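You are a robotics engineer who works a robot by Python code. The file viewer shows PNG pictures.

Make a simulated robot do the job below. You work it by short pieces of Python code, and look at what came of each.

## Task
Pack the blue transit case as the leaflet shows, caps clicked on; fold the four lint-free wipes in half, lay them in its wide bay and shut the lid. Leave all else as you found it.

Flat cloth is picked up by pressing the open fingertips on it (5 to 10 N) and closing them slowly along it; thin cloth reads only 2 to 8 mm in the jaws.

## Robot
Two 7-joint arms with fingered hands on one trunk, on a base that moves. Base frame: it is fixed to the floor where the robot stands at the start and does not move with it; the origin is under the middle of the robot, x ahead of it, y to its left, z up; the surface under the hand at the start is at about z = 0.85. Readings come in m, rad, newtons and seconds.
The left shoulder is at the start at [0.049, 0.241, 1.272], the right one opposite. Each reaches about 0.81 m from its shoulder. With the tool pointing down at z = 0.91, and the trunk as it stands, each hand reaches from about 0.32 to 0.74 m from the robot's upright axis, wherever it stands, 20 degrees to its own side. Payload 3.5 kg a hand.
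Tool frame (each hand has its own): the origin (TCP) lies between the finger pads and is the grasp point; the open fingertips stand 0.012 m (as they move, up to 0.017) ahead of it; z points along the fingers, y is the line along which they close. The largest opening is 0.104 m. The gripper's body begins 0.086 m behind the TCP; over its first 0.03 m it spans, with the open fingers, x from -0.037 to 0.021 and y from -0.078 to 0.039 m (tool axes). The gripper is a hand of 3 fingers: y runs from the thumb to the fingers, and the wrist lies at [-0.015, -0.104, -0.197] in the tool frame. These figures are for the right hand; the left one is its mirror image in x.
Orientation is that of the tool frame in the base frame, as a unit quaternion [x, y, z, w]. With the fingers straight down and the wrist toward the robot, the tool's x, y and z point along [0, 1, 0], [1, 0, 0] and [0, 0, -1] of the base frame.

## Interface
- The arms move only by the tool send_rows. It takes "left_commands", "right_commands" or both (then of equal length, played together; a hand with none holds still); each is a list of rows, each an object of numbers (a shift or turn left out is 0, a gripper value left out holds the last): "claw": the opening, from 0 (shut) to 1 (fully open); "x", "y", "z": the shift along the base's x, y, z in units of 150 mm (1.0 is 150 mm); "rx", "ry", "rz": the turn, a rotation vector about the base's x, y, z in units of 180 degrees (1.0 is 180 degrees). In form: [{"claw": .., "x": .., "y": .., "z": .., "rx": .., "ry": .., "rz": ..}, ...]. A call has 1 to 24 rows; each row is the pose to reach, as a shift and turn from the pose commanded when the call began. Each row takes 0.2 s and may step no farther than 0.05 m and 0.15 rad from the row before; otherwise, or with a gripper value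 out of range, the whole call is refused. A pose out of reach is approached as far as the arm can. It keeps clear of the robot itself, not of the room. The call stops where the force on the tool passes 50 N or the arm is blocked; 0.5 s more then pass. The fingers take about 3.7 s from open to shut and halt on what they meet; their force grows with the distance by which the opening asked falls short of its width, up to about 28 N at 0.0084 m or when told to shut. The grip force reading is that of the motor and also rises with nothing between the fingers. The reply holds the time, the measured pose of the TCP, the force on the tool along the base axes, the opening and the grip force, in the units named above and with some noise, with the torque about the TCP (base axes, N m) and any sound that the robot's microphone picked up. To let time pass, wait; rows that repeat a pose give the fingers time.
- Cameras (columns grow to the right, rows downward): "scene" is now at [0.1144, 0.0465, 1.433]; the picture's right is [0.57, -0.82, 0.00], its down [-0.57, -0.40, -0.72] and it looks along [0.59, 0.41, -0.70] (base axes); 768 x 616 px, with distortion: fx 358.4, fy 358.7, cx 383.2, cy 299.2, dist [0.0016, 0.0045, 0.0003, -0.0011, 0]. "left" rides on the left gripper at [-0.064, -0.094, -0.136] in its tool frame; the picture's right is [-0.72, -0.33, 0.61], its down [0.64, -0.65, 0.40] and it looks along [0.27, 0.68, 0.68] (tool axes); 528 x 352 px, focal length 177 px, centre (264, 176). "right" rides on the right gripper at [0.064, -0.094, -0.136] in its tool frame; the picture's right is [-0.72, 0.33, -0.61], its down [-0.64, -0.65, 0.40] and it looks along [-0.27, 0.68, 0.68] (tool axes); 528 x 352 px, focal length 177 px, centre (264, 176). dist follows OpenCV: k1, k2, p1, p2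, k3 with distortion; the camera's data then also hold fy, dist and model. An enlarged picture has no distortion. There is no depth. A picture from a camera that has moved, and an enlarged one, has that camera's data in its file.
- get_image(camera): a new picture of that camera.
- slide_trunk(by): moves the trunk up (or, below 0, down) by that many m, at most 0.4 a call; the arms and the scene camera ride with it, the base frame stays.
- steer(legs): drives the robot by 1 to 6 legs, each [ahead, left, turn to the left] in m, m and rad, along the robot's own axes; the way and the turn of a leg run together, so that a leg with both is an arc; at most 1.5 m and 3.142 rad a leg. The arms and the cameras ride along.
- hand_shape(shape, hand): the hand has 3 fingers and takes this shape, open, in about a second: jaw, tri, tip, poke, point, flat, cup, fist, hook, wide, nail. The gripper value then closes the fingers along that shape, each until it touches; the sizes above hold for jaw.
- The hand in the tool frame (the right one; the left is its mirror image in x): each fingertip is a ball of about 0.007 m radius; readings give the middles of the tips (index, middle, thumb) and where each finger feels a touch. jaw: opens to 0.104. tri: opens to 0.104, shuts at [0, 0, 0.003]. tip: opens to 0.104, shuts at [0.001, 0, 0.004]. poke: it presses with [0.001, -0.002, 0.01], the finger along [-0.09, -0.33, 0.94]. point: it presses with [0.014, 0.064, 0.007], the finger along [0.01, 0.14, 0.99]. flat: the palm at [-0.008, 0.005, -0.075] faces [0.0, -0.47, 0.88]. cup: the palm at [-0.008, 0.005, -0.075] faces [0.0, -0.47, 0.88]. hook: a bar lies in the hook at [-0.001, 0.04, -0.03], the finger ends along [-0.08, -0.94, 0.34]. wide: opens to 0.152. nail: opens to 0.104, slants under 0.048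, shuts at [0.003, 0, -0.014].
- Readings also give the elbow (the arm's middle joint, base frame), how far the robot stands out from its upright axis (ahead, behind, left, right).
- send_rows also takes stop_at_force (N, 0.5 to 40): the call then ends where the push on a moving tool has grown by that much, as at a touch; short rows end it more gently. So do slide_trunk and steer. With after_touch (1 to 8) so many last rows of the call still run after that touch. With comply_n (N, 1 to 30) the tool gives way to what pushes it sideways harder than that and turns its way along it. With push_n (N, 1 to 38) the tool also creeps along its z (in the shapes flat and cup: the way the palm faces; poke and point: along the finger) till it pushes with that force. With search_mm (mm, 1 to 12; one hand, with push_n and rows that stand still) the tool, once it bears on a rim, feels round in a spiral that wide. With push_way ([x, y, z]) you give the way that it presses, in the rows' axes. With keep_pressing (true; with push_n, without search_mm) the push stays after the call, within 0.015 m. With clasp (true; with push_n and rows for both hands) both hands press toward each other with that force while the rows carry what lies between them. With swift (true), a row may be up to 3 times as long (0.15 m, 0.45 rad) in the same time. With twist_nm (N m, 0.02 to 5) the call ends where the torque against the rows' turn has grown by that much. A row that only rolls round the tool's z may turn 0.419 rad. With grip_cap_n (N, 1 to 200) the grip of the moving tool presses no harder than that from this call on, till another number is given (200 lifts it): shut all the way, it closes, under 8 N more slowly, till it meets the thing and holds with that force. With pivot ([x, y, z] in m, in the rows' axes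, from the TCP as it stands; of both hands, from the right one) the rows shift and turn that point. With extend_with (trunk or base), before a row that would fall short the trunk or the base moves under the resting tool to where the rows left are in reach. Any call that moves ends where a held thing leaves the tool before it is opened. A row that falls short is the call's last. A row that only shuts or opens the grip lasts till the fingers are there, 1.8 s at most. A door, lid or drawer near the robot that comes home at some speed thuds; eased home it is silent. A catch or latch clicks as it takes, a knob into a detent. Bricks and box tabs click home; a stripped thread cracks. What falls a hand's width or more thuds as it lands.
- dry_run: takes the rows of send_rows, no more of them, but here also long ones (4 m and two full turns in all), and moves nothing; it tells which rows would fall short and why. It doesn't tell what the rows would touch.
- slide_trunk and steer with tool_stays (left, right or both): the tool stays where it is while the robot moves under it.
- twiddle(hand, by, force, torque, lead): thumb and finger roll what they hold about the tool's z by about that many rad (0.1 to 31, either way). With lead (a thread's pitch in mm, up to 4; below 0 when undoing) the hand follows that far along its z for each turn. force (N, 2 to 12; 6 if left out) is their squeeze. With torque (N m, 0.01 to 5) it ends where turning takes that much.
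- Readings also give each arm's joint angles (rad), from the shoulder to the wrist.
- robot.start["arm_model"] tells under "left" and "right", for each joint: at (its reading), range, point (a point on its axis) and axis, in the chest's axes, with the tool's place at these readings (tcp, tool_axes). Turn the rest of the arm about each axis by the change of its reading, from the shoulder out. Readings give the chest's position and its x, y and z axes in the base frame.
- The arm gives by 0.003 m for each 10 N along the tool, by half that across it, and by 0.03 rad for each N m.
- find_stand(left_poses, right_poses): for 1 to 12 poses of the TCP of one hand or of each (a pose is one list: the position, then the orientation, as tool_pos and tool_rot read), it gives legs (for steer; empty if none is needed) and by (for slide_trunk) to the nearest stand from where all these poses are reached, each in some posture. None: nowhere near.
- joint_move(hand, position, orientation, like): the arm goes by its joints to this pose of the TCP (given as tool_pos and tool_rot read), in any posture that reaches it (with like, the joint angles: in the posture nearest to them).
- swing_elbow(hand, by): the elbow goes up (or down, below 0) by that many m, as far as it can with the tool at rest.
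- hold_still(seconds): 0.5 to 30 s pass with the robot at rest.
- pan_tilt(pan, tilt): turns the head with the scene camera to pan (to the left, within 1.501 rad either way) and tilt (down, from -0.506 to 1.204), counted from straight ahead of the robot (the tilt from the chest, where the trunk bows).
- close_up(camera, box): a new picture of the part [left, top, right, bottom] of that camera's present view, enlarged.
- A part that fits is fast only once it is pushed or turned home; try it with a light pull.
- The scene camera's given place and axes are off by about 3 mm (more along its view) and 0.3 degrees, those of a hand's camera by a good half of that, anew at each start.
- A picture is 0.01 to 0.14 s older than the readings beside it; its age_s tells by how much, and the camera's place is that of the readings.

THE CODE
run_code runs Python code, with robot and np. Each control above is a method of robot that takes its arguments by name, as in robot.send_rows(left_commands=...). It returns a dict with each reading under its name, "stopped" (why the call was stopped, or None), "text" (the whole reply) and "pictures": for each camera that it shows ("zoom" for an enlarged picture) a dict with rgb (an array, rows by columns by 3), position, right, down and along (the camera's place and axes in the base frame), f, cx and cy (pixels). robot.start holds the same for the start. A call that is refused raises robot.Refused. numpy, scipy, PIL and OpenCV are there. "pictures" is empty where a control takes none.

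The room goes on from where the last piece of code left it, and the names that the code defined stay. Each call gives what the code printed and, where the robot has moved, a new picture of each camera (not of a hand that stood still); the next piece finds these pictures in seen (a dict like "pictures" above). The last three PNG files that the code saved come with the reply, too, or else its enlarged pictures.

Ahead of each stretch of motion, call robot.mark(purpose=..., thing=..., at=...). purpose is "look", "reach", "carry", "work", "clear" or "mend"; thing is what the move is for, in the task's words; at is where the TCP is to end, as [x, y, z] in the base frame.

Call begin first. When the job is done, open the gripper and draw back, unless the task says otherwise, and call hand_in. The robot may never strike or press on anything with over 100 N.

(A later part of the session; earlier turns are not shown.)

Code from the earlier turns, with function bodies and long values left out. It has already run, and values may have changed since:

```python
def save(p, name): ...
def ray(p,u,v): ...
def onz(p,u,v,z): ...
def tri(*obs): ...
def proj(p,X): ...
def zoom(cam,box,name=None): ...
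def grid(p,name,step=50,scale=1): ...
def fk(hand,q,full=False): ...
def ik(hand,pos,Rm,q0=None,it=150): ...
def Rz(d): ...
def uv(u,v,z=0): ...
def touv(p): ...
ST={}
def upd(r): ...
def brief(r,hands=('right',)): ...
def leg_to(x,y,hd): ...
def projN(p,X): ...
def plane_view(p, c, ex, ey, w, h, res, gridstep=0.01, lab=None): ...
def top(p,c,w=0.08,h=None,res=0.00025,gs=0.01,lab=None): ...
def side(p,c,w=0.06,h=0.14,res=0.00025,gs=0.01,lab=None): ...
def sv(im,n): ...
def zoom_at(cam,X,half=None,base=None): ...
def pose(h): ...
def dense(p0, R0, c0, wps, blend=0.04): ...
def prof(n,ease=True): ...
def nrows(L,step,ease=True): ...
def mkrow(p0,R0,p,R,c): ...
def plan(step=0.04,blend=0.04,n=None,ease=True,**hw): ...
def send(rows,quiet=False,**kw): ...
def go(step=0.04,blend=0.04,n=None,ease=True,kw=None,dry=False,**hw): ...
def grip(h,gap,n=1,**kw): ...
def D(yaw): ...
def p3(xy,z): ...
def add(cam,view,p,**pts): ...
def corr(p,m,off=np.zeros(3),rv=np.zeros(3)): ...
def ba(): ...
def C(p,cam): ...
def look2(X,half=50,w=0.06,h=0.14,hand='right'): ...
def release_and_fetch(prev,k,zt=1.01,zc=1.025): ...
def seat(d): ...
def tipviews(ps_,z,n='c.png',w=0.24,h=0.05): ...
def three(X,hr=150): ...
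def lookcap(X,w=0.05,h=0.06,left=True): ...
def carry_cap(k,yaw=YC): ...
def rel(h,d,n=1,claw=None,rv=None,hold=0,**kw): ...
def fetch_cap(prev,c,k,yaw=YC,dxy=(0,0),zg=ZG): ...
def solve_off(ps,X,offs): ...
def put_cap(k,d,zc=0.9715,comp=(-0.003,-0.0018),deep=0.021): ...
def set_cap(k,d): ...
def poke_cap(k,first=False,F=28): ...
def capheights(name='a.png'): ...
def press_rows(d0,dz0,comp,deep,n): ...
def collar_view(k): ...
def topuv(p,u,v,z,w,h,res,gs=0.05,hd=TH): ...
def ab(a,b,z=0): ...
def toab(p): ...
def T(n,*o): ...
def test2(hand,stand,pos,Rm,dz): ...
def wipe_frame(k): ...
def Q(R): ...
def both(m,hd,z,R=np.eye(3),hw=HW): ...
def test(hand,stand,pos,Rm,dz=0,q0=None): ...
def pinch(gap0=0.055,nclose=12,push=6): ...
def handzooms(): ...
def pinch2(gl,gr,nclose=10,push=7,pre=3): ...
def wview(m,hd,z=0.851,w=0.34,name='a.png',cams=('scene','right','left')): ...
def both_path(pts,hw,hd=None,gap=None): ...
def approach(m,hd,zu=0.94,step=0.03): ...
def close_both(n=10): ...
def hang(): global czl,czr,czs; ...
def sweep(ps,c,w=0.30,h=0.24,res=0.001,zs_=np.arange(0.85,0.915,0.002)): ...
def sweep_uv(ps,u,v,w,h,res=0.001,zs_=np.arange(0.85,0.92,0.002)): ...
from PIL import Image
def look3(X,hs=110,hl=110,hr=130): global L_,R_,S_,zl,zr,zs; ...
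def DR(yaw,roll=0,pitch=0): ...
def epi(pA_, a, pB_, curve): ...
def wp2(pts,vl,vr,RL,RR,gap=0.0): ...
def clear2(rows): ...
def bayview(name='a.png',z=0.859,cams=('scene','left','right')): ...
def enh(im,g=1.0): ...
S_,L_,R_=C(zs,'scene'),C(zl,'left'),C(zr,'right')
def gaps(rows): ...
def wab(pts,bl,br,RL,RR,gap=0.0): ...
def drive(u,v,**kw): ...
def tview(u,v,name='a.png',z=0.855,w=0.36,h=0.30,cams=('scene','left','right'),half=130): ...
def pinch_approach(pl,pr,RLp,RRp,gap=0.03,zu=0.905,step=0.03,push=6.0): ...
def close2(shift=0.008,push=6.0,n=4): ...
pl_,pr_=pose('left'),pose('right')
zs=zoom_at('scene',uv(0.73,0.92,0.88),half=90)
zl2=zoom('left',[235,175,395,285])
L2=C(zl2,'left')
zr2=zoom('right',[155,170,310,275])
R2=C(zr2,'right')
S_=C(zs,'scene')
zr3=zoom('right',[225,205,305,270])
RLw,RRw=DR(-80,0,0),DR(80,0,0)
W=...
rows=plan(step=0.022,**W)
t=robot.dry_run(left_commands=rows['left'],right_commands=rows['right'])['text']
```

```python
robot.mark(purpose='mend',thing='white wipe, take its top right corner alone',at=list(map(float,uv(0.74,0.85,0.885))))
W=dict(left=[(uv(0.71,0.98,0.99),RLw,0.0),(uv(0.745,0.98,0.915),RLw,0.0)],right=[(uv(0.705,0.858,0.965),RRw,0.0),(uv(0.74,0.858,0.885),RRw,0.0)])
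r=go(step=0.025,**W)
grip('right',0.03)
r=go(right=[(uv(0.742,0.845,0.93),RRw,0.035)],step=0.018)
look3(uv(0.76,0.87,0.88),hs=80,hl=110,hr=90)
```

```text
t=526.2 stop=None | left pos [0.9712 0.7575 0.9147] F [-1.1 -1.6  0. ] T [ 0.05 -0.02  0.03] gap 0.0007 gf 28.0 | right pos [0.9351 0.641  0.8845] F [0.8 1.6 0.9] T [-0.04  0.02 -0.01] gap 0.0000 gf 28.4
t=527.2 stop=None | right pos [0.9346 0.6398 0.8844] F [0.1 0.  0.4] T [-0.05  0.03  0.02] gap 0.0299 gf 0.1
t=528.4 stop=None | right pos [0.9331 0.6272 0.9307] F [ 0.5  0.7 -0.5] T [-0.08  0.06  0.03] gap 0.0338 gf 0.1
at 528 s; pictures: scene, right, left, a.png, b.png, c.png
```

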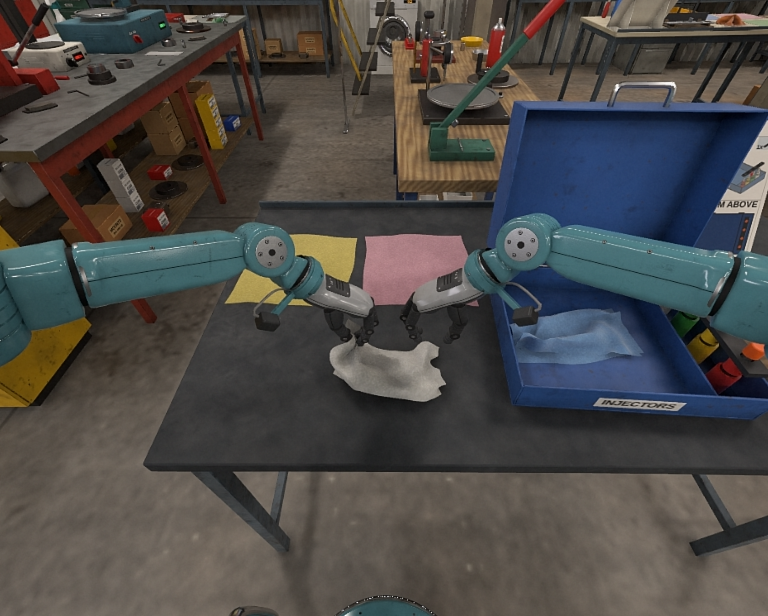

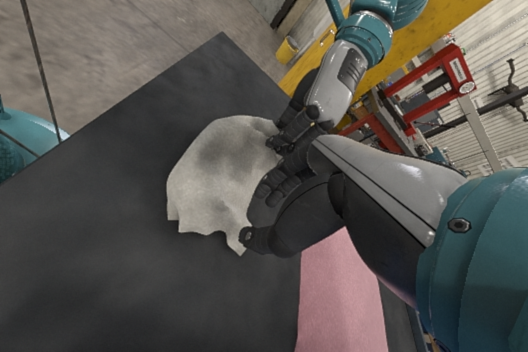

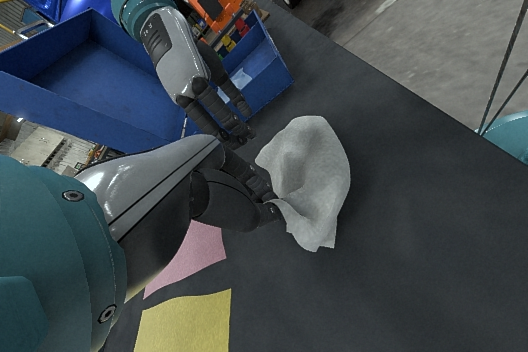

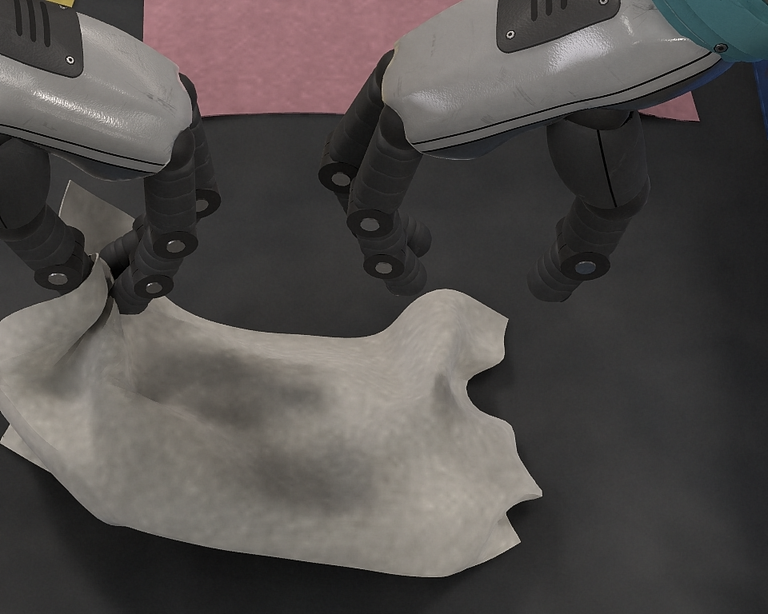

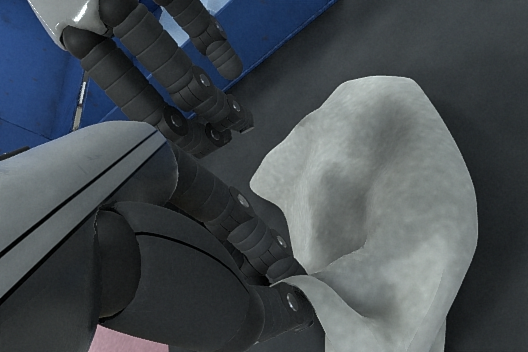

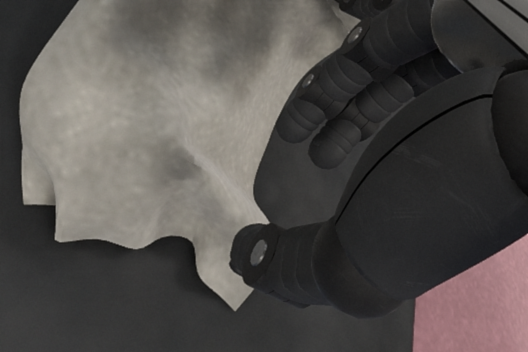

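```python
print(list(ST.keys()))
look3(uv(0.75,0.89,0.88),hs=130,hl=150,hr=150)
```

```text
(h, d, n=1, claw=None, rv=None, hold=0, **kw)
['stopped', 'time', 'left_tool_pos', 'left_tool_rot', 'left_ft_force', 'left_wrist_torque', 'left_finger_gap', 'left_gripper_force', 'left_shape', 'left_fingertips', 'left_joint angles', 'left_elbow', 'right_tool_pos', 'right_tool_rot', 'right_ft_force', 'right_wrist_torque', 'right_finger_gap', 'right_gripper_force', 'right_shape', 'right_fingertips', 'right_joint angles', 'right_elbow', 'trunk travel left (down, up)', 'robot x, y, heading', 'stands out', 'chest position', 'chest axes', 'head pan, tilt', 'arm_model', "right joints allow a turn about the tool's z of", 'left_mean force', 'right_mean force', 'right_touch', 'stopped in row 11 (right hand)', 'stopped in row 10 (right hand)', 'heard', 'stopped in row 9 (right hand)', 'stopped in row 8 (right hand)', "left joints allow a turn about the tool's z of", 'stopped in row 6 (left hand)', 'left_touch', 'stopped in row 8 (left hand)', 'stopped in row 2 (left hand)', 'stopped in row 1 (right hand)', 'stopped in row 5 (left hand)']
at 528 s; pictures: a.png, b.png, c.png
```

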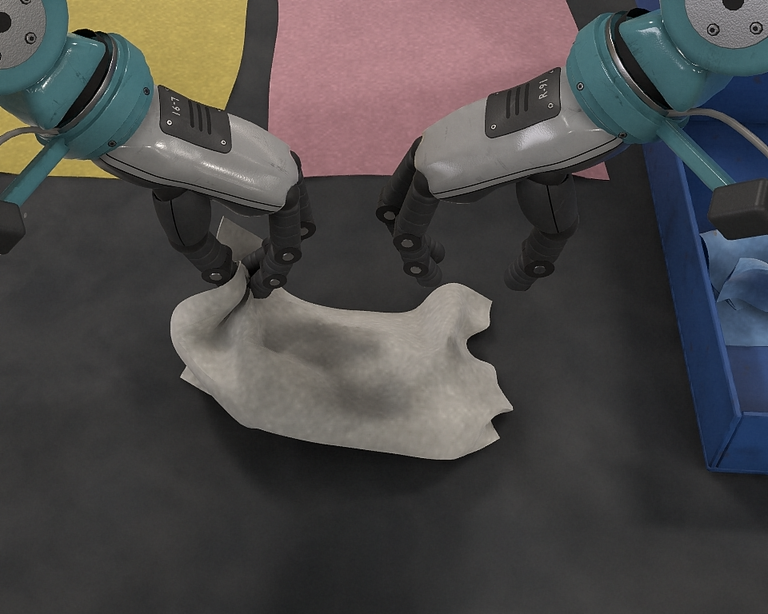

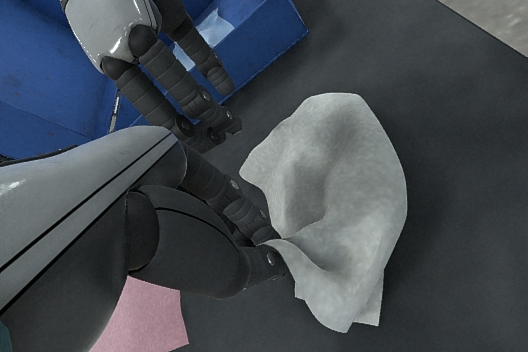

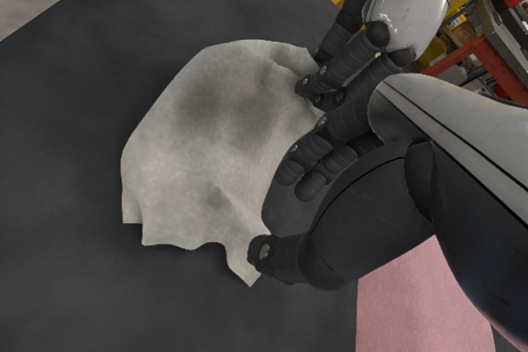

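```python
X0=onz(S_,470,305,0.87); print(touv(X0))
look3(X0,hs=50,hl=60,hr=70)
print(touv(pose('left')[0]),touv(pose('right')[0]))
```

```text
[0.7606 0.8393 0.87  ]
[0.7453 0.9806 0.9151] [0.7419 0.8447 0.9307]
at 528 s; pictures: a.png, b.png, c.png
```

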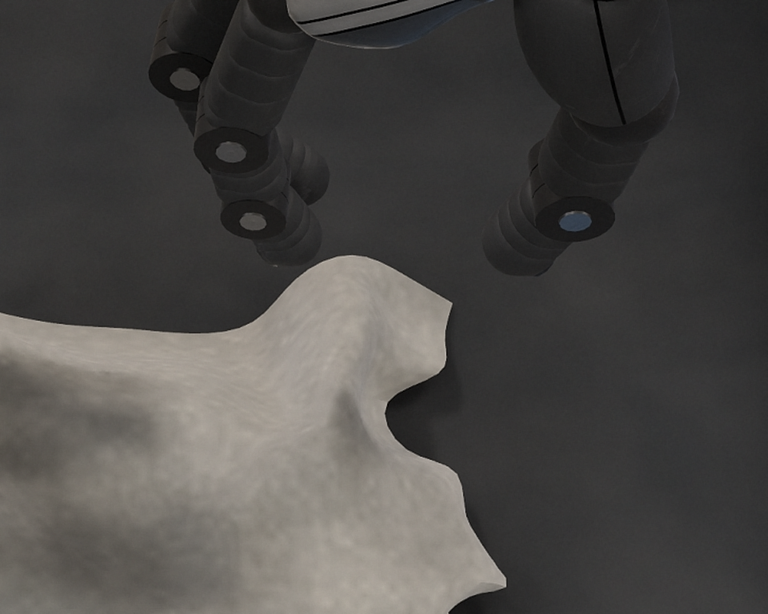

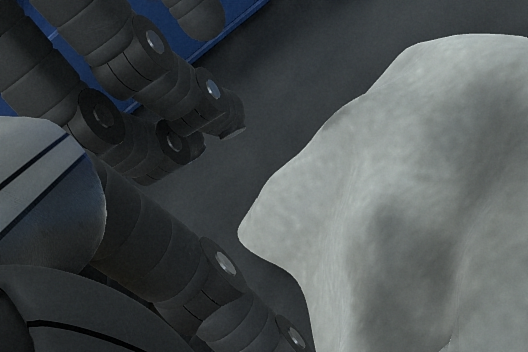

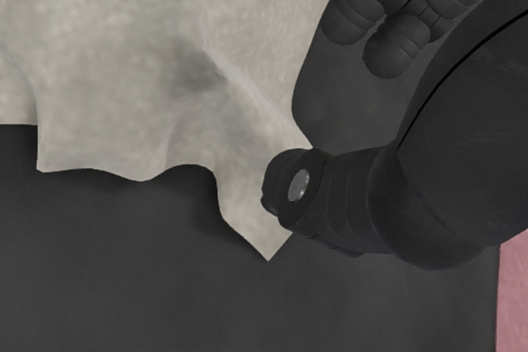

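```python
Dp=T('D',(S_,452,302),(R_,268,261))
E1=T('E1',(S_,444,370),(R_,220,215))
E2=T('notch',(S_,386,408),(R_,200,164))
E3=T('E3',(S_,456,472),(R_,140,181))
E4=T('E4',(S_,506,582),(R_,38,170))
b=epi(L_,(238,236),S_,[(240,328),(280,295),(320,263),(352,255),(390,268),(452,302)]); print(b[0],touv(b[1]),b[2])
for q in [(270,178),(300,148),(330,118),(365,93)]:
    b=epi(L_,q,S_,[(352,255),(365,300),(355,370),(345,420),(400,480),(440,560)]); print(q,b[0],touv(b[1]),b[2])
b=epi(R_,(295,110),S_,[(0,315),(120,330),(240,328),(280,295),(320,263),(352,255),(390,268),(452,302)]); print(b[0],touv(b[1]),b[2])
b=epi(R_,(310,148),S_,[(0,315),(120,330),(240,328),(280,295),(320,263),(352,255),(390,268),(452,302)]); print(b[0],touv(b[1]),b[2])
b=epi(R_,(205,50),S_,[(352,255),(365,300),(355,370),(335,400),(320,430)]); print(b[0],touv(b[1]),b[2])
```

```text
D [0.9633 0.5953 0.8498] ab [0.7265 0.8686 0.8498] uv [0.7792 0.8216 0.8498] [0.0004, 0.0004]
E1 [0.94   0.607  0.8567] ab [0.7008 0.8723 0.8567] uv [0.7538 0.8269 0.8567] [0.0003, 0.0003]
notch [0.9336 0.6231 0.8539] ab [0.6896 0.8856 0.8539] uv [0.7434 0.8409 0.8539] [0.0009, 0.0009]
E3 [0.9122 0.6143 0.8562] ab [0.6721 0.8705 0.8562] uv [0.725  0.8269 0.8562] [0.0, 0.0]
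E4 [0.8823 0.6135 0.8556] ab [0.6439 0.8604 0.8556] uv [0.6963 0.8186 0.8556] [0.0, 0.0]
0.0 [0.7848 0.848  0.8606] [347.2 256.2]
(270, 178) 0.0 [0.7571 0.8474 0.8741] [363. 314.]
(300, 148) 0.0001 [0.7393 0.8509 0.8796] [356. 363.]
(330, 118) 0.0 [0.7231 0.8546 0.8852] [347.5 407.5]
(365, 93) 0.0001 [0.7108 0.8436 0.8759] [397.25 477.  ]
0.0 [0.7416 0.8443 0.9112] [396.2 271.4]
0.0 [0.7769 0.8593 0.8628] [304.  275.8]
0.0 [0.7184 0.8599 0.8878] [326. 418.]
at 528 s; pictures: none, as the robot has not moved
```

```python
tg=uv(0.761,0.848,0.868)
robot.mark(purpose='reach',thing='white wipe, right corner',at=list(map(float,tg)))
W=dict(right=[(uv(0.759,0.848,0.905),DR(80),0.040),(tg,DR(80),0.040)])
rows=plan(step=0.025,blend=0.02,**W); print(clear2(rows))
r=send(rows)
print(ST['right_fingertips'],ST.get('right_touch'))
look3(uv(0.76,0.848,0.865),hs=50,hl=60,hr=70)
```

```text
[0.096, 0.095, 0.098, 0.103, 0.106]
t=529.8 stop=None | right pos [0.9521 0.626  0.8673] F [-0.2  0.   0.9] T [-0.06 -0.02 -0.01] gap 0.0389 gf 0.0
[[0.0059, 0.0271, 0.0042], [-0.0103, 0.0268, 0.0037], [-0.0009, -0.0288, 0.003]] [[0.004, 0.0076, 0.0039], [-0.0078, 0.0092, 0.0029], [-0.0006, -0.0107, 0.002]]
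at 530 s; pictures: scene, right, a.png, b.png, c.png
```

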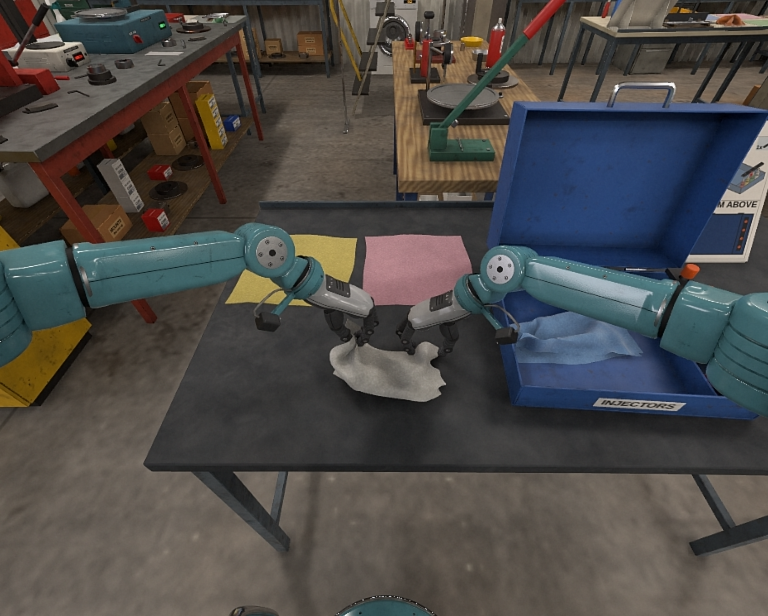

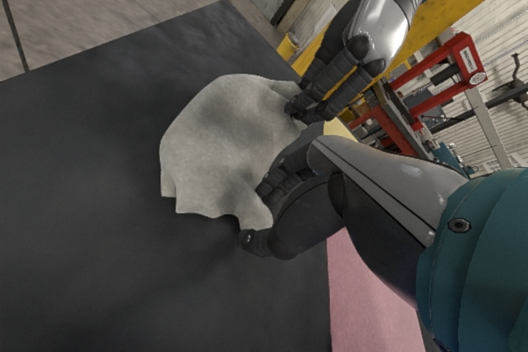

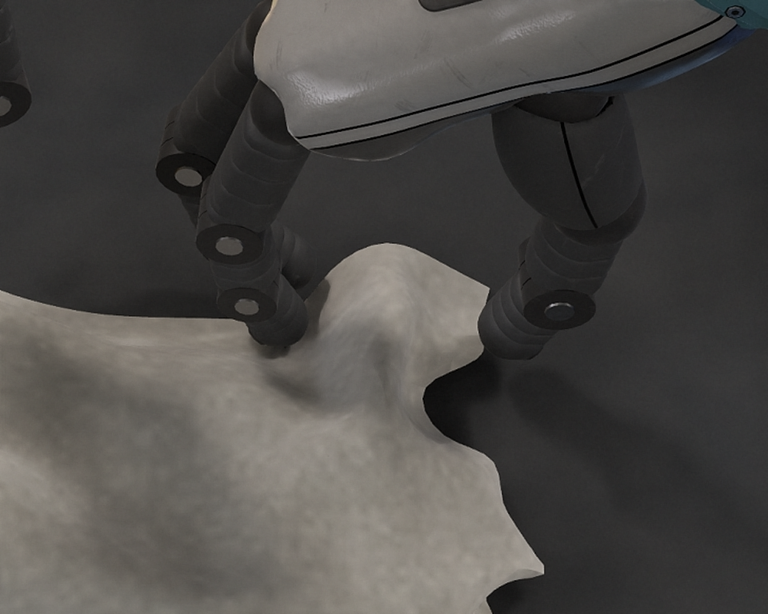

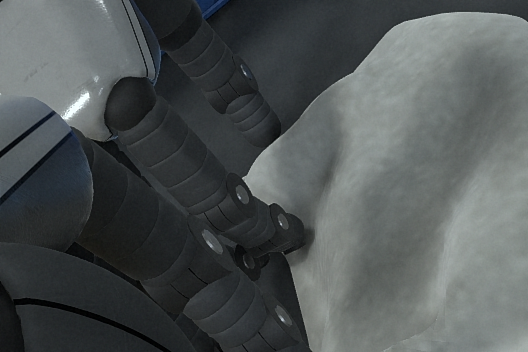

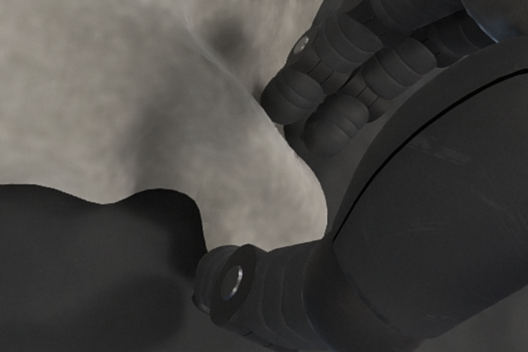

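```python
robot.mark(purpose='work',thing='white wipe, right corner',at=list(map(float,uv(0.761,0.848,0.866))))
r=send({'right':[dict(claw=0.034/0.104,z=-0.0015/0.15),dict(claw=0.0,z=-0.0015/0.15),dict(claw=0.0,z=-0.0015/0.15),dict(claw=0.0,z=-0.0015/0.15)]})
print(ST['right_fingertips'],r.get('right_touch'))
look3(uv(0.76,0.848,0.865),hs=50,hl=60,hr=70)
```

```text
t=532.5 stop=None | right pos [0.9529 0.6254 0.8667] F [ 0.2 -0.1  2.6] T [-0.14  0.04  0.02] gap 0.0000 gf 27.6
[[0.0062, 0.0009, 0.0043], [-0.0096, 0.0025, 0.0035], [0.0013, -0.011, 0.003]] None
at 533 s; pictures: scene, right, a.png, b.png, c.png
```

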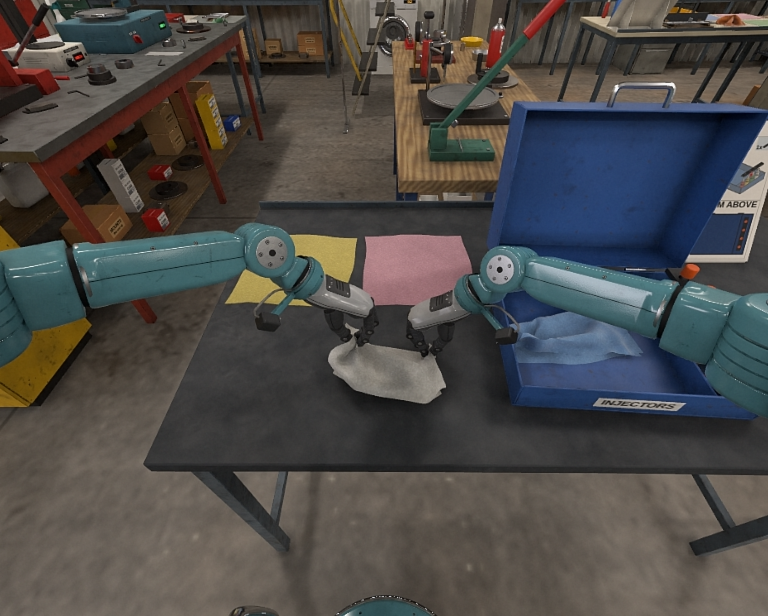

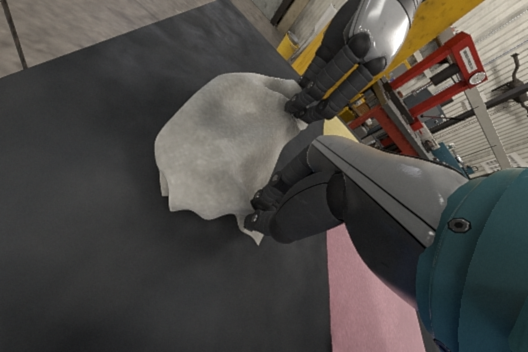

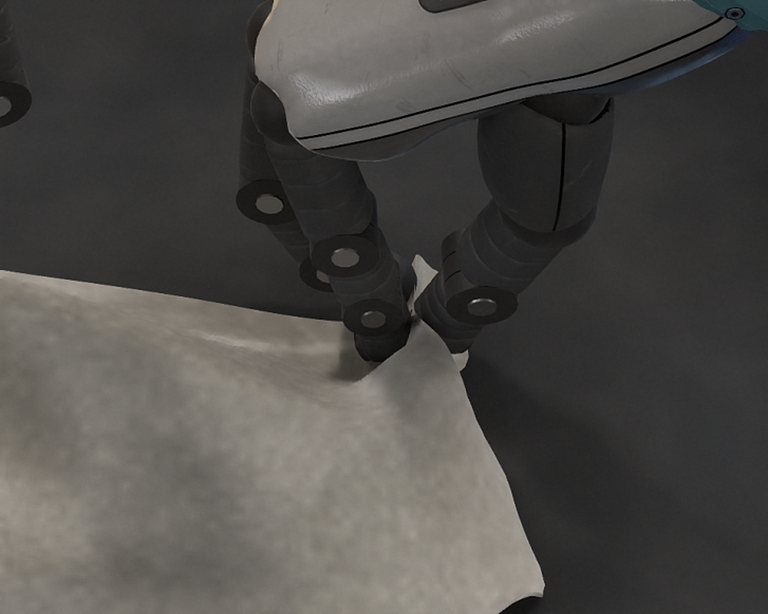

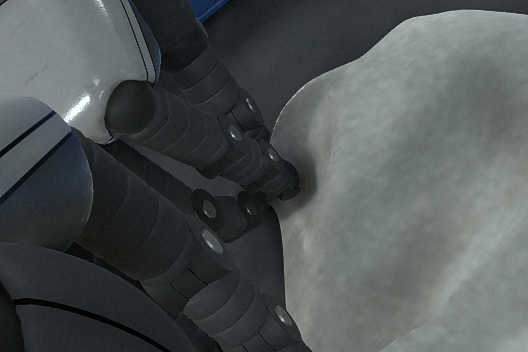

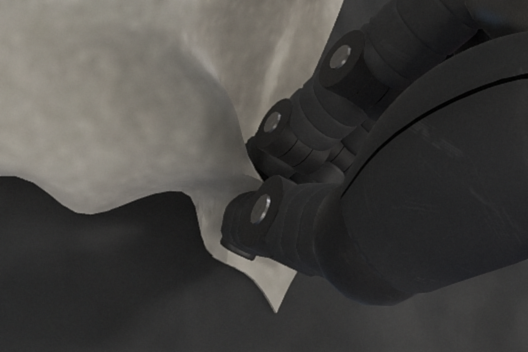

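```python
W=dict(left=[(uv(0.725,0.985,0.95),DR(-80),0),(uv(0.70,0.99,1.01),DR(-80),0),(uv(0.70,0.993,1.15),DR(-80),0)],
       right=[(uv(0.735,0.84,0.93),DR(80),0),(uv(0.70,0.832,1.01),DR(80),0),(uv(0.70,0.829,1.15),DR(80),0)])
rows=plan(step=0.025,blend=0.04,**W); print(clear2(rows)); print(gaps(rows))
t=robot.dry_run(left_commands=rows['left'],right_commands=rows['right'])['text']; print(t)
if t.startswith('every'):
    robot.mark(purpose='carry',thing='white wipe',at=list(map(float,uv(0.70,0.829,1.15))))
    r=send(rows)
    look3(uv(0.70,0.91,1.03),hs=170,hl=170,hr=170)
```

```text
[0.107, 0.11, 0.113, 0.115, 0.117, 0.119, 0.121, 0.121, 0.122, 0.122, 0.123, 0.124, 0.124, 0.125]
[0.144, 0.147, 0.15, 0.153, 0.155, 0.158, 0.159, 0.16, 0.161, 0.162, 0.162, 0.163, 0.164, 0.164]
every row is in reach
left fingertips at the last pose, as now bent (base frame): [[0.926, 0.769, 1.146], [0.941, 0.77, 1.147], [0.932, 0.783, 1.148]]
right fingertips at the last pose, as now bent (base frame): [[0.884, 0.627, 1.145], [0.899, 0.622, 1.146], [0.883, 0.613, 1.146]]
t=535.9 stop=None | left pos [0.9291 0.7789 1.1509] F [-3.2 -7.3  0.2] T [-0.12  0.03 -0.01] gap 0.0007 gf 28.4 | right pos [0.8886 0.6247 1.1495] F [ 2.6  7.7 -0.5] T [-0.11 -0.07 -0.21] gap 0.0000 gf 28.1
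at 537 s; pictures: scene, right, left, a.png, b.png, c.png
```

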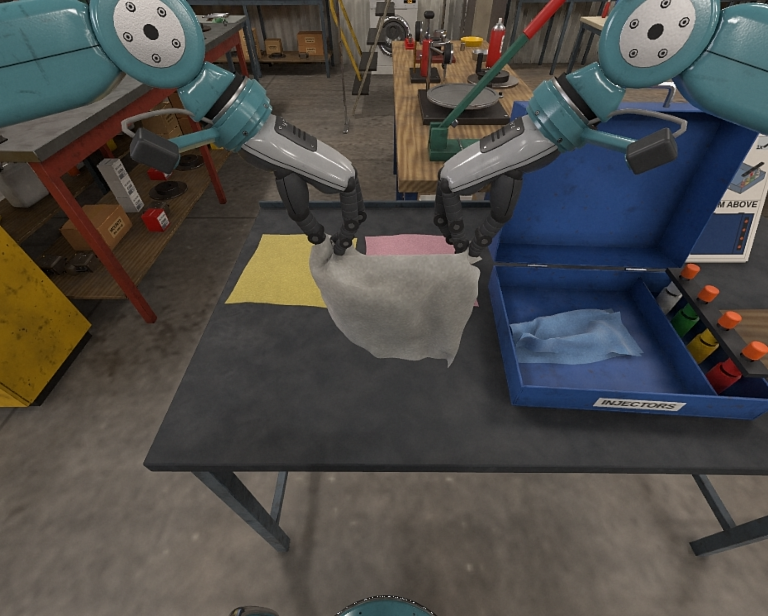

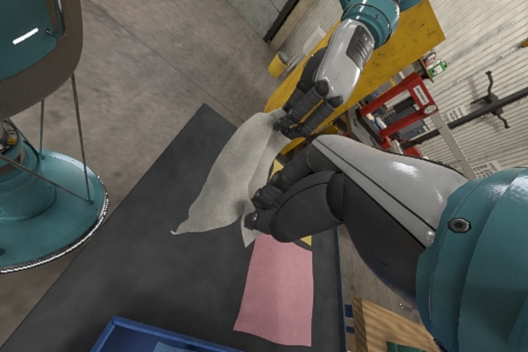

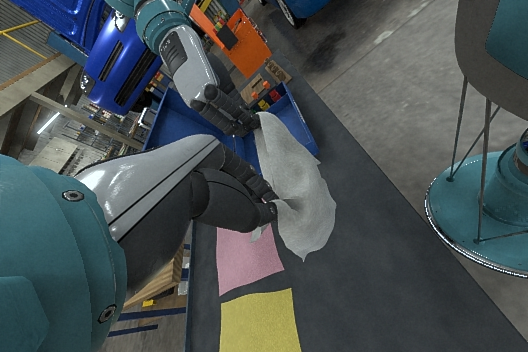

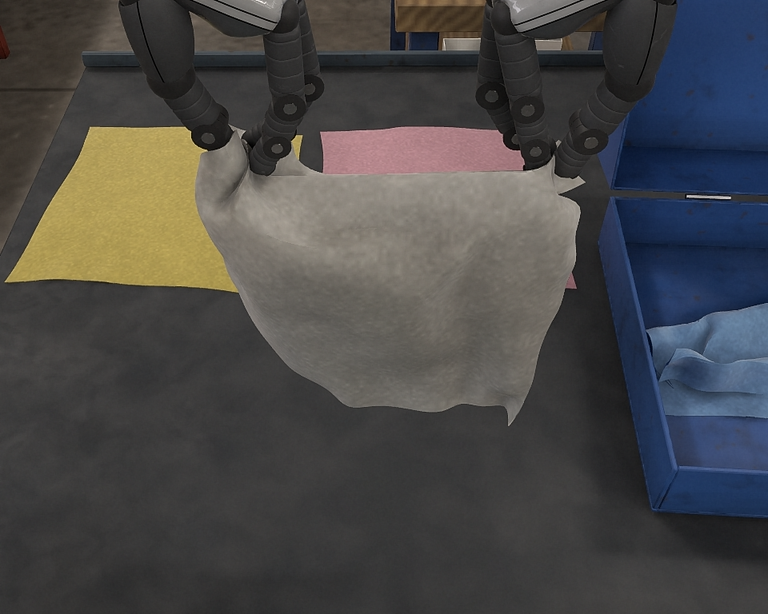

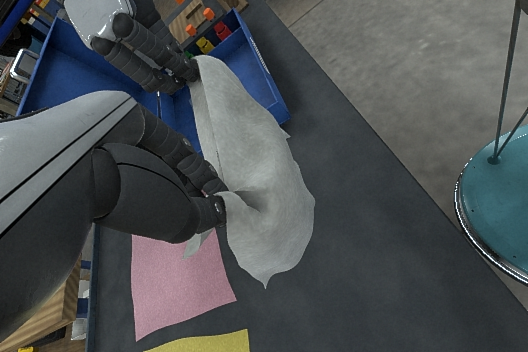

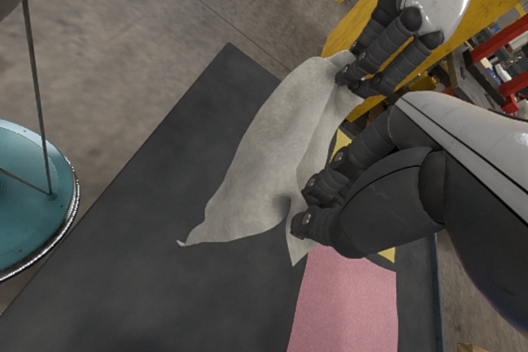

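```python
BR=T('BR',(S_,510,426),(R_,178,241),(L_,290,137))
b=epi(L_,(314,200),S_,[(300,372),(345,405),(390,405),(430,412),(470,404)]); print(b[0],touv(b[1]),b[2])
b=epi(L_,(305,258),S_,[(250,320),(300,372),(345,405),(390,405),(430,412),(470,404)]); print(b[0],touv(b[1]),b[2])
for z in (0.92,0.94,0.96,0.98): 
    X=onz(L_,266,289,z); print(z,touv(X),proj(S_,X),proj(R_,X))
Dp=T('D',(S_,585,182),(R_,293,266))
for z in (1.10,1.12,1.14,1.16): 
    X=onz(L_,184,257,z); print(z,touv(X),proj(S_,X),proj(R_,X))
z1=zoom('left',[220,170,350,280]); save(z1,'b.png')
z2=zoom('right',[160,100,320,260]); save(z2,'c.png')
```

```text
BR [0.8529 0.6355 0.9602] ab [0.6091 0.8719 0.9602] uv [0.6623 0.8323 0.9602] [0.0023, 0.002, 0.0022]
0.0001 [0.6753 0.933  0.9631] [351.75 405.  ]
0.0033 [0.7011 0.9997 1.015 ] [250. 320.]
0.92 [0.7916 0.9936 0.92  ] [278.4356 315.2229] [294.8027 186.8726]
0.94 [0.7823 0.998  0.94  ] [269.7054 307.194 ] [297.6336 177.9723]
0.96 [0.773  1.0025 0.96  ] [260.3724 298.6106] [300.6492 168.491 ]
0.98 [0.7636 1.0069 0.98  ] [250.3718 289.4133] [303.8683 158.37  ]
D [0.8925 0.5957 1.1225] ab [0.6592 0.8466 1.1225] uv [0.7107 0.8039 1.1225] [0.0002, 0.0002]
1.1 [0.7739 0.9859 1.1   ] [265.7354 145.6098] [363.0882 136.4211]
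1.12 [0.7574 0.9955 1.12  ] [244.0929 135.0032] [366.2805 115.1457]
1.14 [0.741 1.005 1.14 ] [219.9843 123.1881] [369.7612  91.9491]
1.16 [0.7246 1.0146 1.16  ] [192.9626 109.9452] [373.571   66.5587]
at 537 s; pictures: b.png, c.png
```

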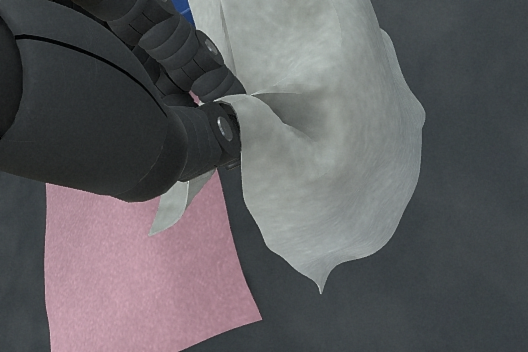

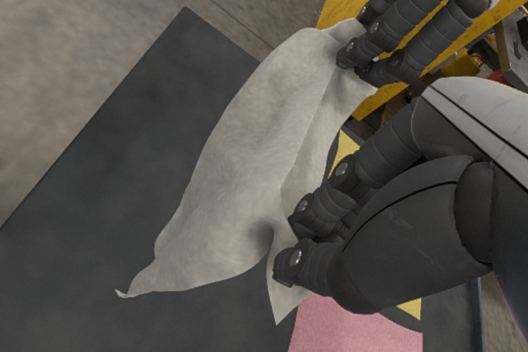

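```python
W=dict(left=[(uv(0.70,0.985,1.15),DR(-35),0)],right=[(uv(0.70,0.829,1.15),DR(80),0)])
rows=plan(step=0.025,blend=0.04,**W); print(clear2(rows)); print(gaps(rows))
t=robot.dry_run(left_commands=rows['left'],right_commands=rows['right'])['text']; print(t)
if t.startswith('every'):
    robot.mark(purpose='carry',thing='white wipe',at=list(map(float,uv(0.70,0.985,1.15))))
    r=send(rows)
    look3(uv(0.70,0.91,1.03),hs=150,hl=120,hr=120)
```

```text
[0.121, 0.121, 0.121, 0.121, 0.121, 0.122, 0.122, 0.123, 0.124, 0.125, 0.125, 0.125]
[0.159, 0.159, 0.159, 0.158, 0.158, 0.158, 0.157, 0.157, 0.157, 0.156, 0.156, 0.156]
every row is in reach
left fingertips at the last pose, as now bent (base frame): [[0.934, 0.763, 1.145], [0.945, 0.775, 1.146], [0.929, 0.777, 1.147]]
right fingertips at the last pose, as now bent (base frame): [[0.884, 0.626, 1.146], [0.898, 0.619, 1.146], [0.883, 0.612, 1.147]]
t=540.1 stop=None | left pos [0.9283 0.7744 1.15  ] F [-1.9 -5.   0.3] T [0.02 0.05 0.  ] gap 0.0004 gf 28.2 | right pos [0.8881 0.6221 1.1504] F [2.4 4.3 0.2] T [-0.06  0.07 -0.07] gap 0.0000 gf 27.4
at 541 s; pictures: scene, right, left, a.png, b.png, c.png
```

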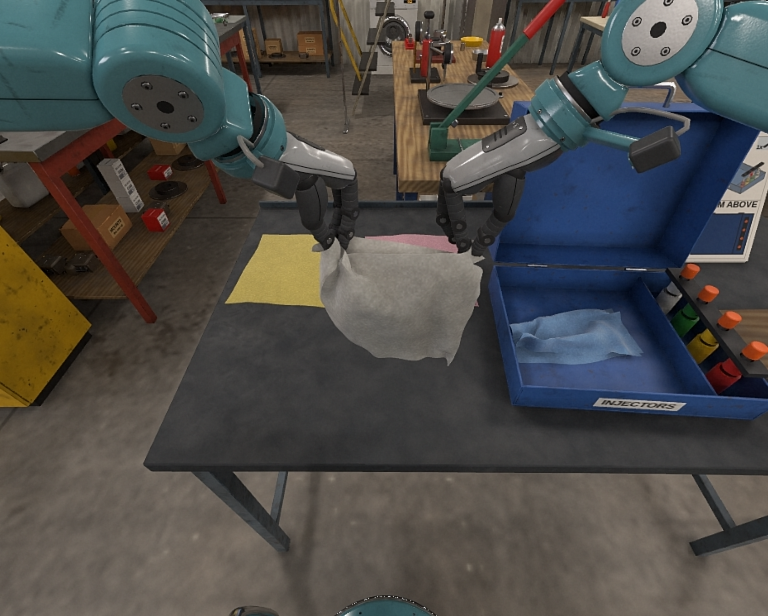

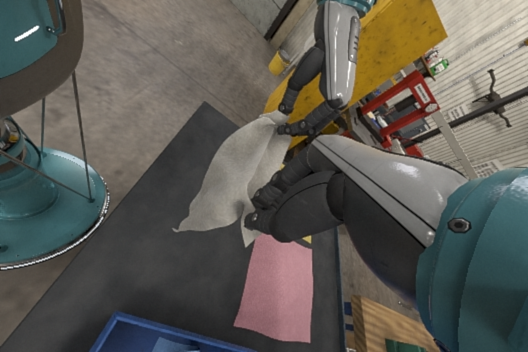

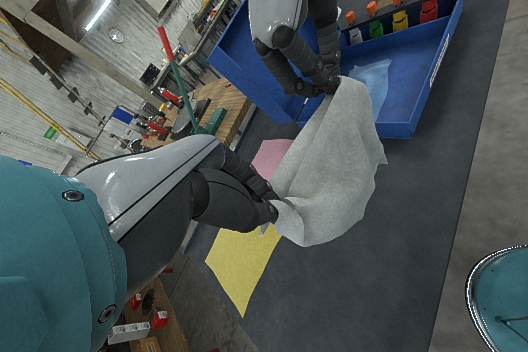

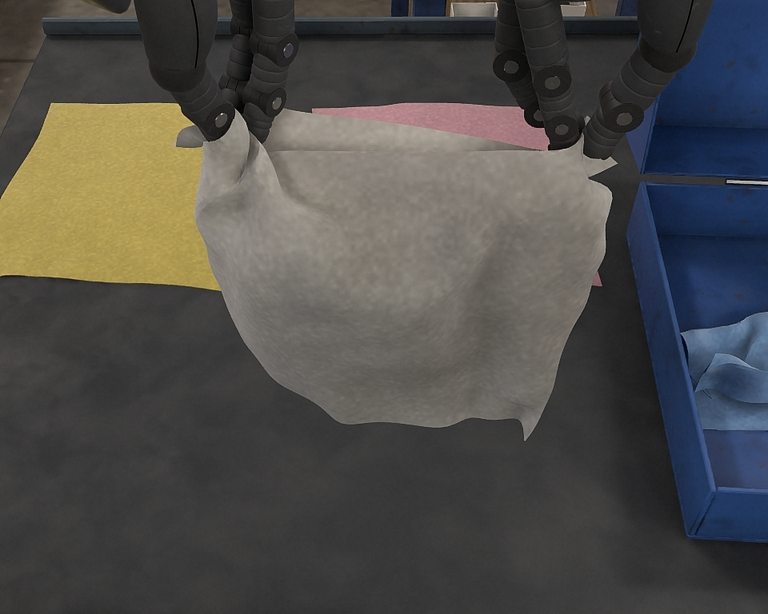

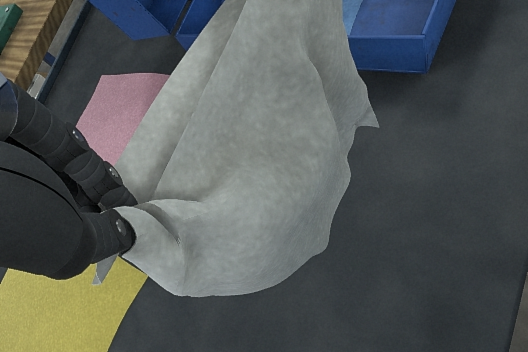

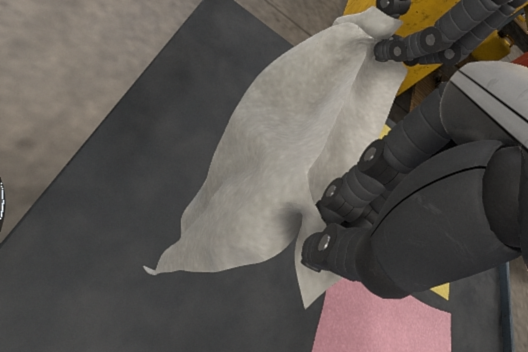

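```python
pts=[(0.76,1.11),(0.785,1.06),(0.765,1.01),(0.70,0.95),(0.63,0.915),(0.58,0.91)]
W=dict(left=[(uv(u,0.980,z),DR(-50),0) for u,z in pts],right=[(uv(u,0.829,z),DR(80),0) for u,z in pts])
rows=plan(step=0.025,blend=0.04,**W); print(len(rows['left']),clear2(rows)); print(gaps(rows))
if len(rows['left'])<=24:
    t=robot.dry_run(left_commands=rows['left'],right_commands=rows['right'])['text']; print(t)
    if t.startswith('every'):
        robot.mark(purpose='work',thing='white wipe (smooth its lower half)',at=list(map(float,uv(0.58,0.829,0.91))))
        r=send(rows)
        look3(uv(0.68,0.91,0.87),hs=130,hl=130,hr=130)
```

```text
18 [0.125, 0.122, 0.119, 0.117, 0.116, 0.117, 0.117, 0.117, 0.117, 0.117, 0.117, 0.117, 0.117, 0.117, 0.117, 0.116, 0.116, 0.116]
[0.156, 0.155, 0.153, 0.152, 0.151, 0.151, 0.151, 0.151, 0.151, 0.151, 0.151, 0.151, 0.151, 0.151, 0.151, 0.151, 0.151, 0.151]
every row is in reach
left fingertips at the last pose, as now bent (base frame): [[0.813, 0.787, 0.905], [0.828, 0.796, 0.905], [0.813, 0.801, 0.907]]
right fingertips at the last pose, as now bent (base frame): [[0.768, 0.657, 0.906], [0.782, 0.65, 0.906], [0.767, 0.644, 0.907]]
t=546.0 stop=None | left pos [0.8121 0.8005 0.9093] F [-0.4 -2.7  0.1] T [0.07 0.07 0.  ] gap 0.0004 gf 28.2 | right pos [0.7726 0.6524 0.91  ] F [ 1.5  2.2 -0.5] T [-0.01  0.07 -0.01] gap 0.0000 gf 27.9
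at 546 s; pictures: scene, right, left, a.png, b.png, c.png
```

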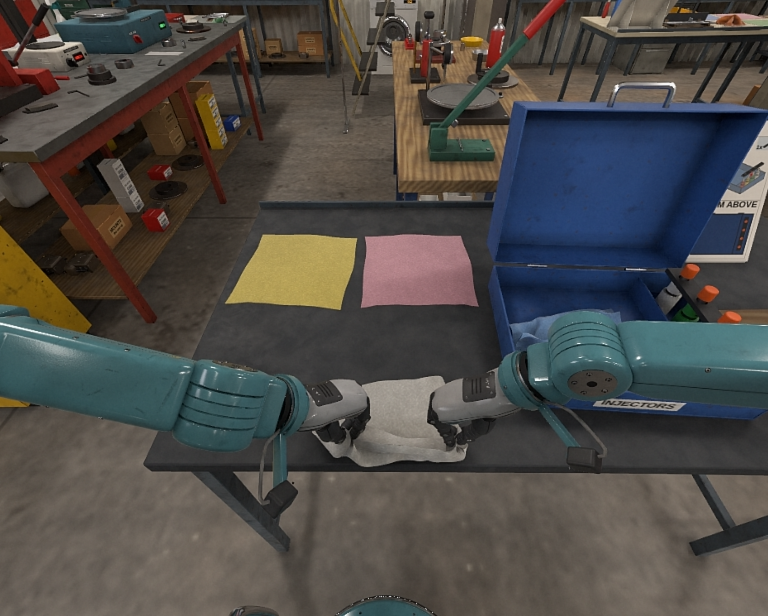

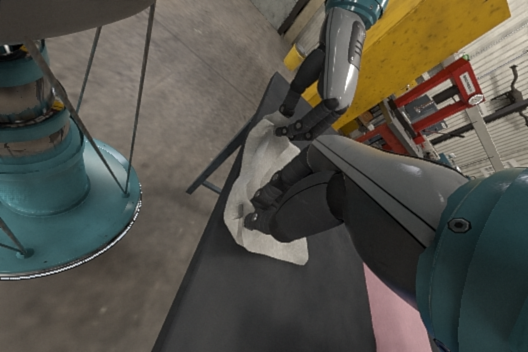

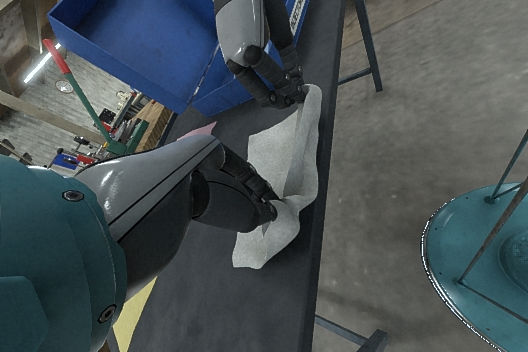

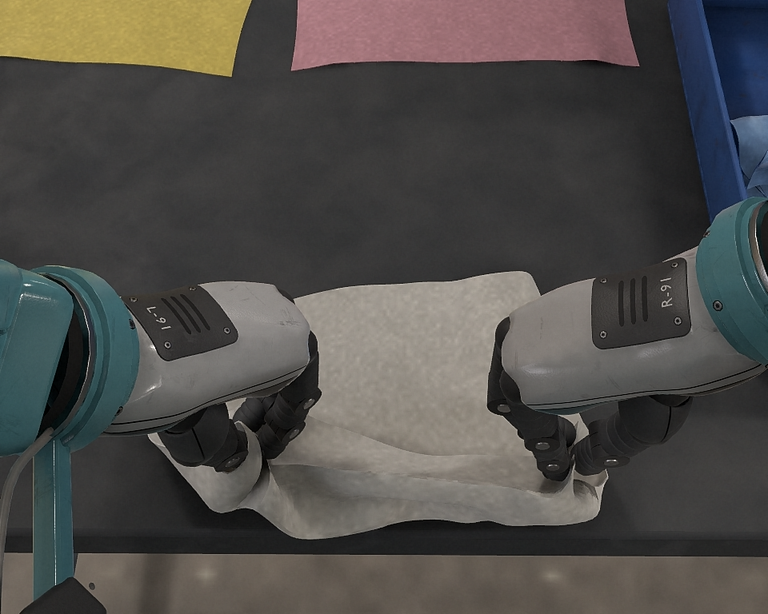

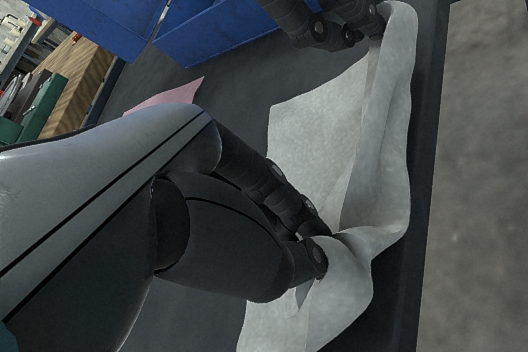

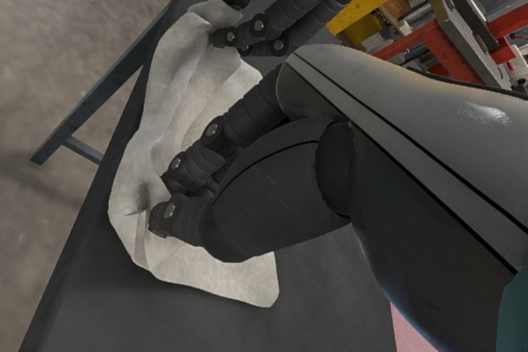

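```python
tview(0.67,0.93,'a.png',z=0.853,w=0.36,h=0.30)
pl=robot.get_image(camera='left')['pictures']['left']; pr=robot.get_image(camera='right')['pictures']['right']
print('BL',touv(onz(C(pl,'left'),233,266,0.853)),touv(onz(C(pl,'left'),260,268,0.853)))
print('BR',touv(onz(C(pr,'right'),306,264,0.853)))
z1=zoom('left',[200,170,340,280]); save(z1,'b.png')
z2=zoom('right',[200,170,340,280]); save(z2,'c.png')
```

```text
BL [0.673  1.0523 0.853 ] [0.6249 1.0429 0.853 ]
BR [0.7161 0.8247 0.853 ]
at 546 s; pictures: a.png, b.png, c.png
```

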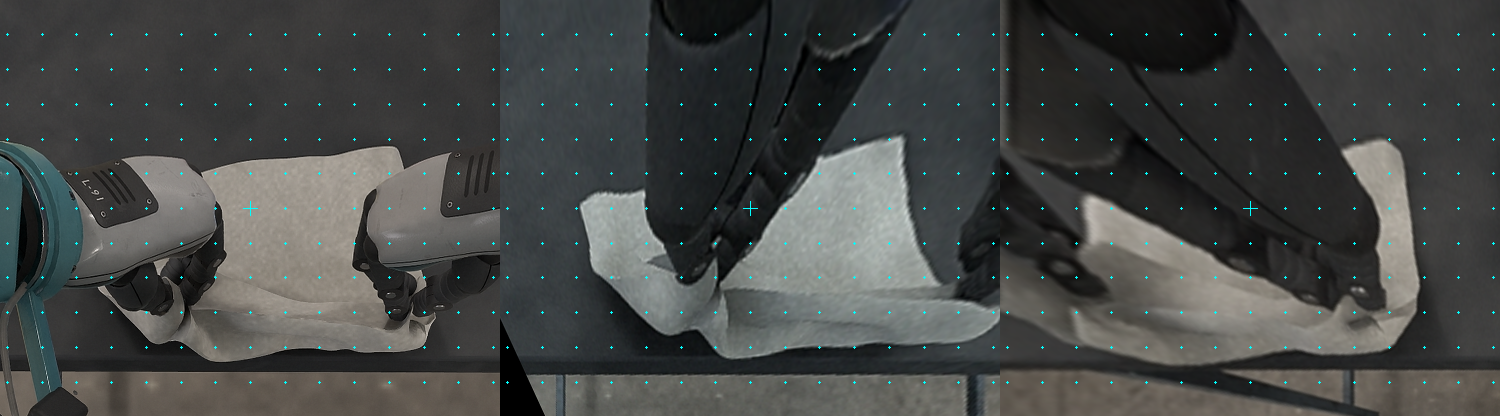

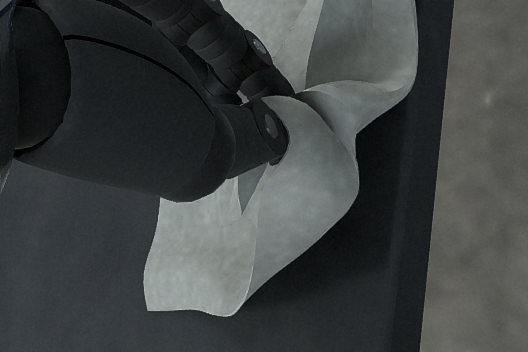

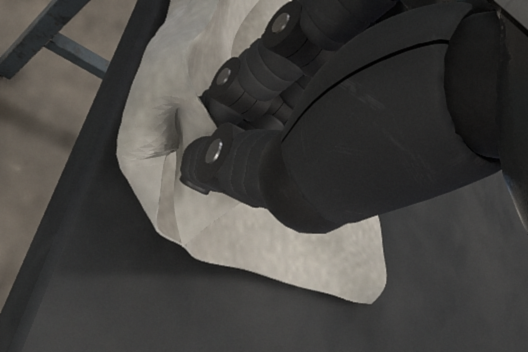

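```python
W=dict(left=[(uv(0.61,0.979,0.95),DR(-50),0),(uv(0.67,0.977,1.03),DR(-50),0),(uv(0.70,0.976,1.135),DR(-50),0)],
       right=[(uv(0.61,0.829,0.955),DR(80),0),(uv(0.67,0.829,1.05),DR(80),0),(uv(0.70,0.829,1.16),DR(80),0)])
rows=plan(step=0.03,blend=0.05,**W); print(len(rows['left']),clear2(rows)); print(gaps(rows))
t=robot.dry_run(left_commands=rows['left'],right_commands=rows['right'])['text']; print(t)
if t.startswith('every'):
    robot.mark(purpose='carry',thing='white wipe',at=list(map(float,uv(0.70,0.829,1.16))))
    r=send(rows)
    look3(uv(0.70,0.91,1.03),hs=150,hl=120,hr=120)
```

```text
11 [0.117, 0.116, 0.115, 0.115, 0.115, 0.115, 0.115, 0.115, 0.115, 0.115, 0.115]
[0.152, 0.151, 0.15, 0.149, 0.149, 0.149, 0.149, 0.149, 0.149, 0.149, 0.149]
every row is in reach
left fingertips at the last pose, as now bent (base frame): [[0.927, 0.751, 1.131], [0.942, 0.76, 1.131], [0.927, 0.766, 1.133]]
right fingertips at the last pose, as now bent (base frame): [[0.883, 0.628, 1.156], [0.898, 0.62, 1.156], [0.883, 0.614, 1.157]]
t=549.3 stop=None | left pos [0.9264 0.7645 1.1348] F [-0.6 -1.9 -0.3] T [ 0.   -0.01  0.  ] gap 0.0004 gf 27.7 | right pos [0.8884 0.6226 1.1596] F [0.5 1.3 0.3] T [-0.06  0.   -0.06] gap 0.0000 gf 27.7
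at 550 s; pictures: scene, right, left, a.png, b.png, c.png
```

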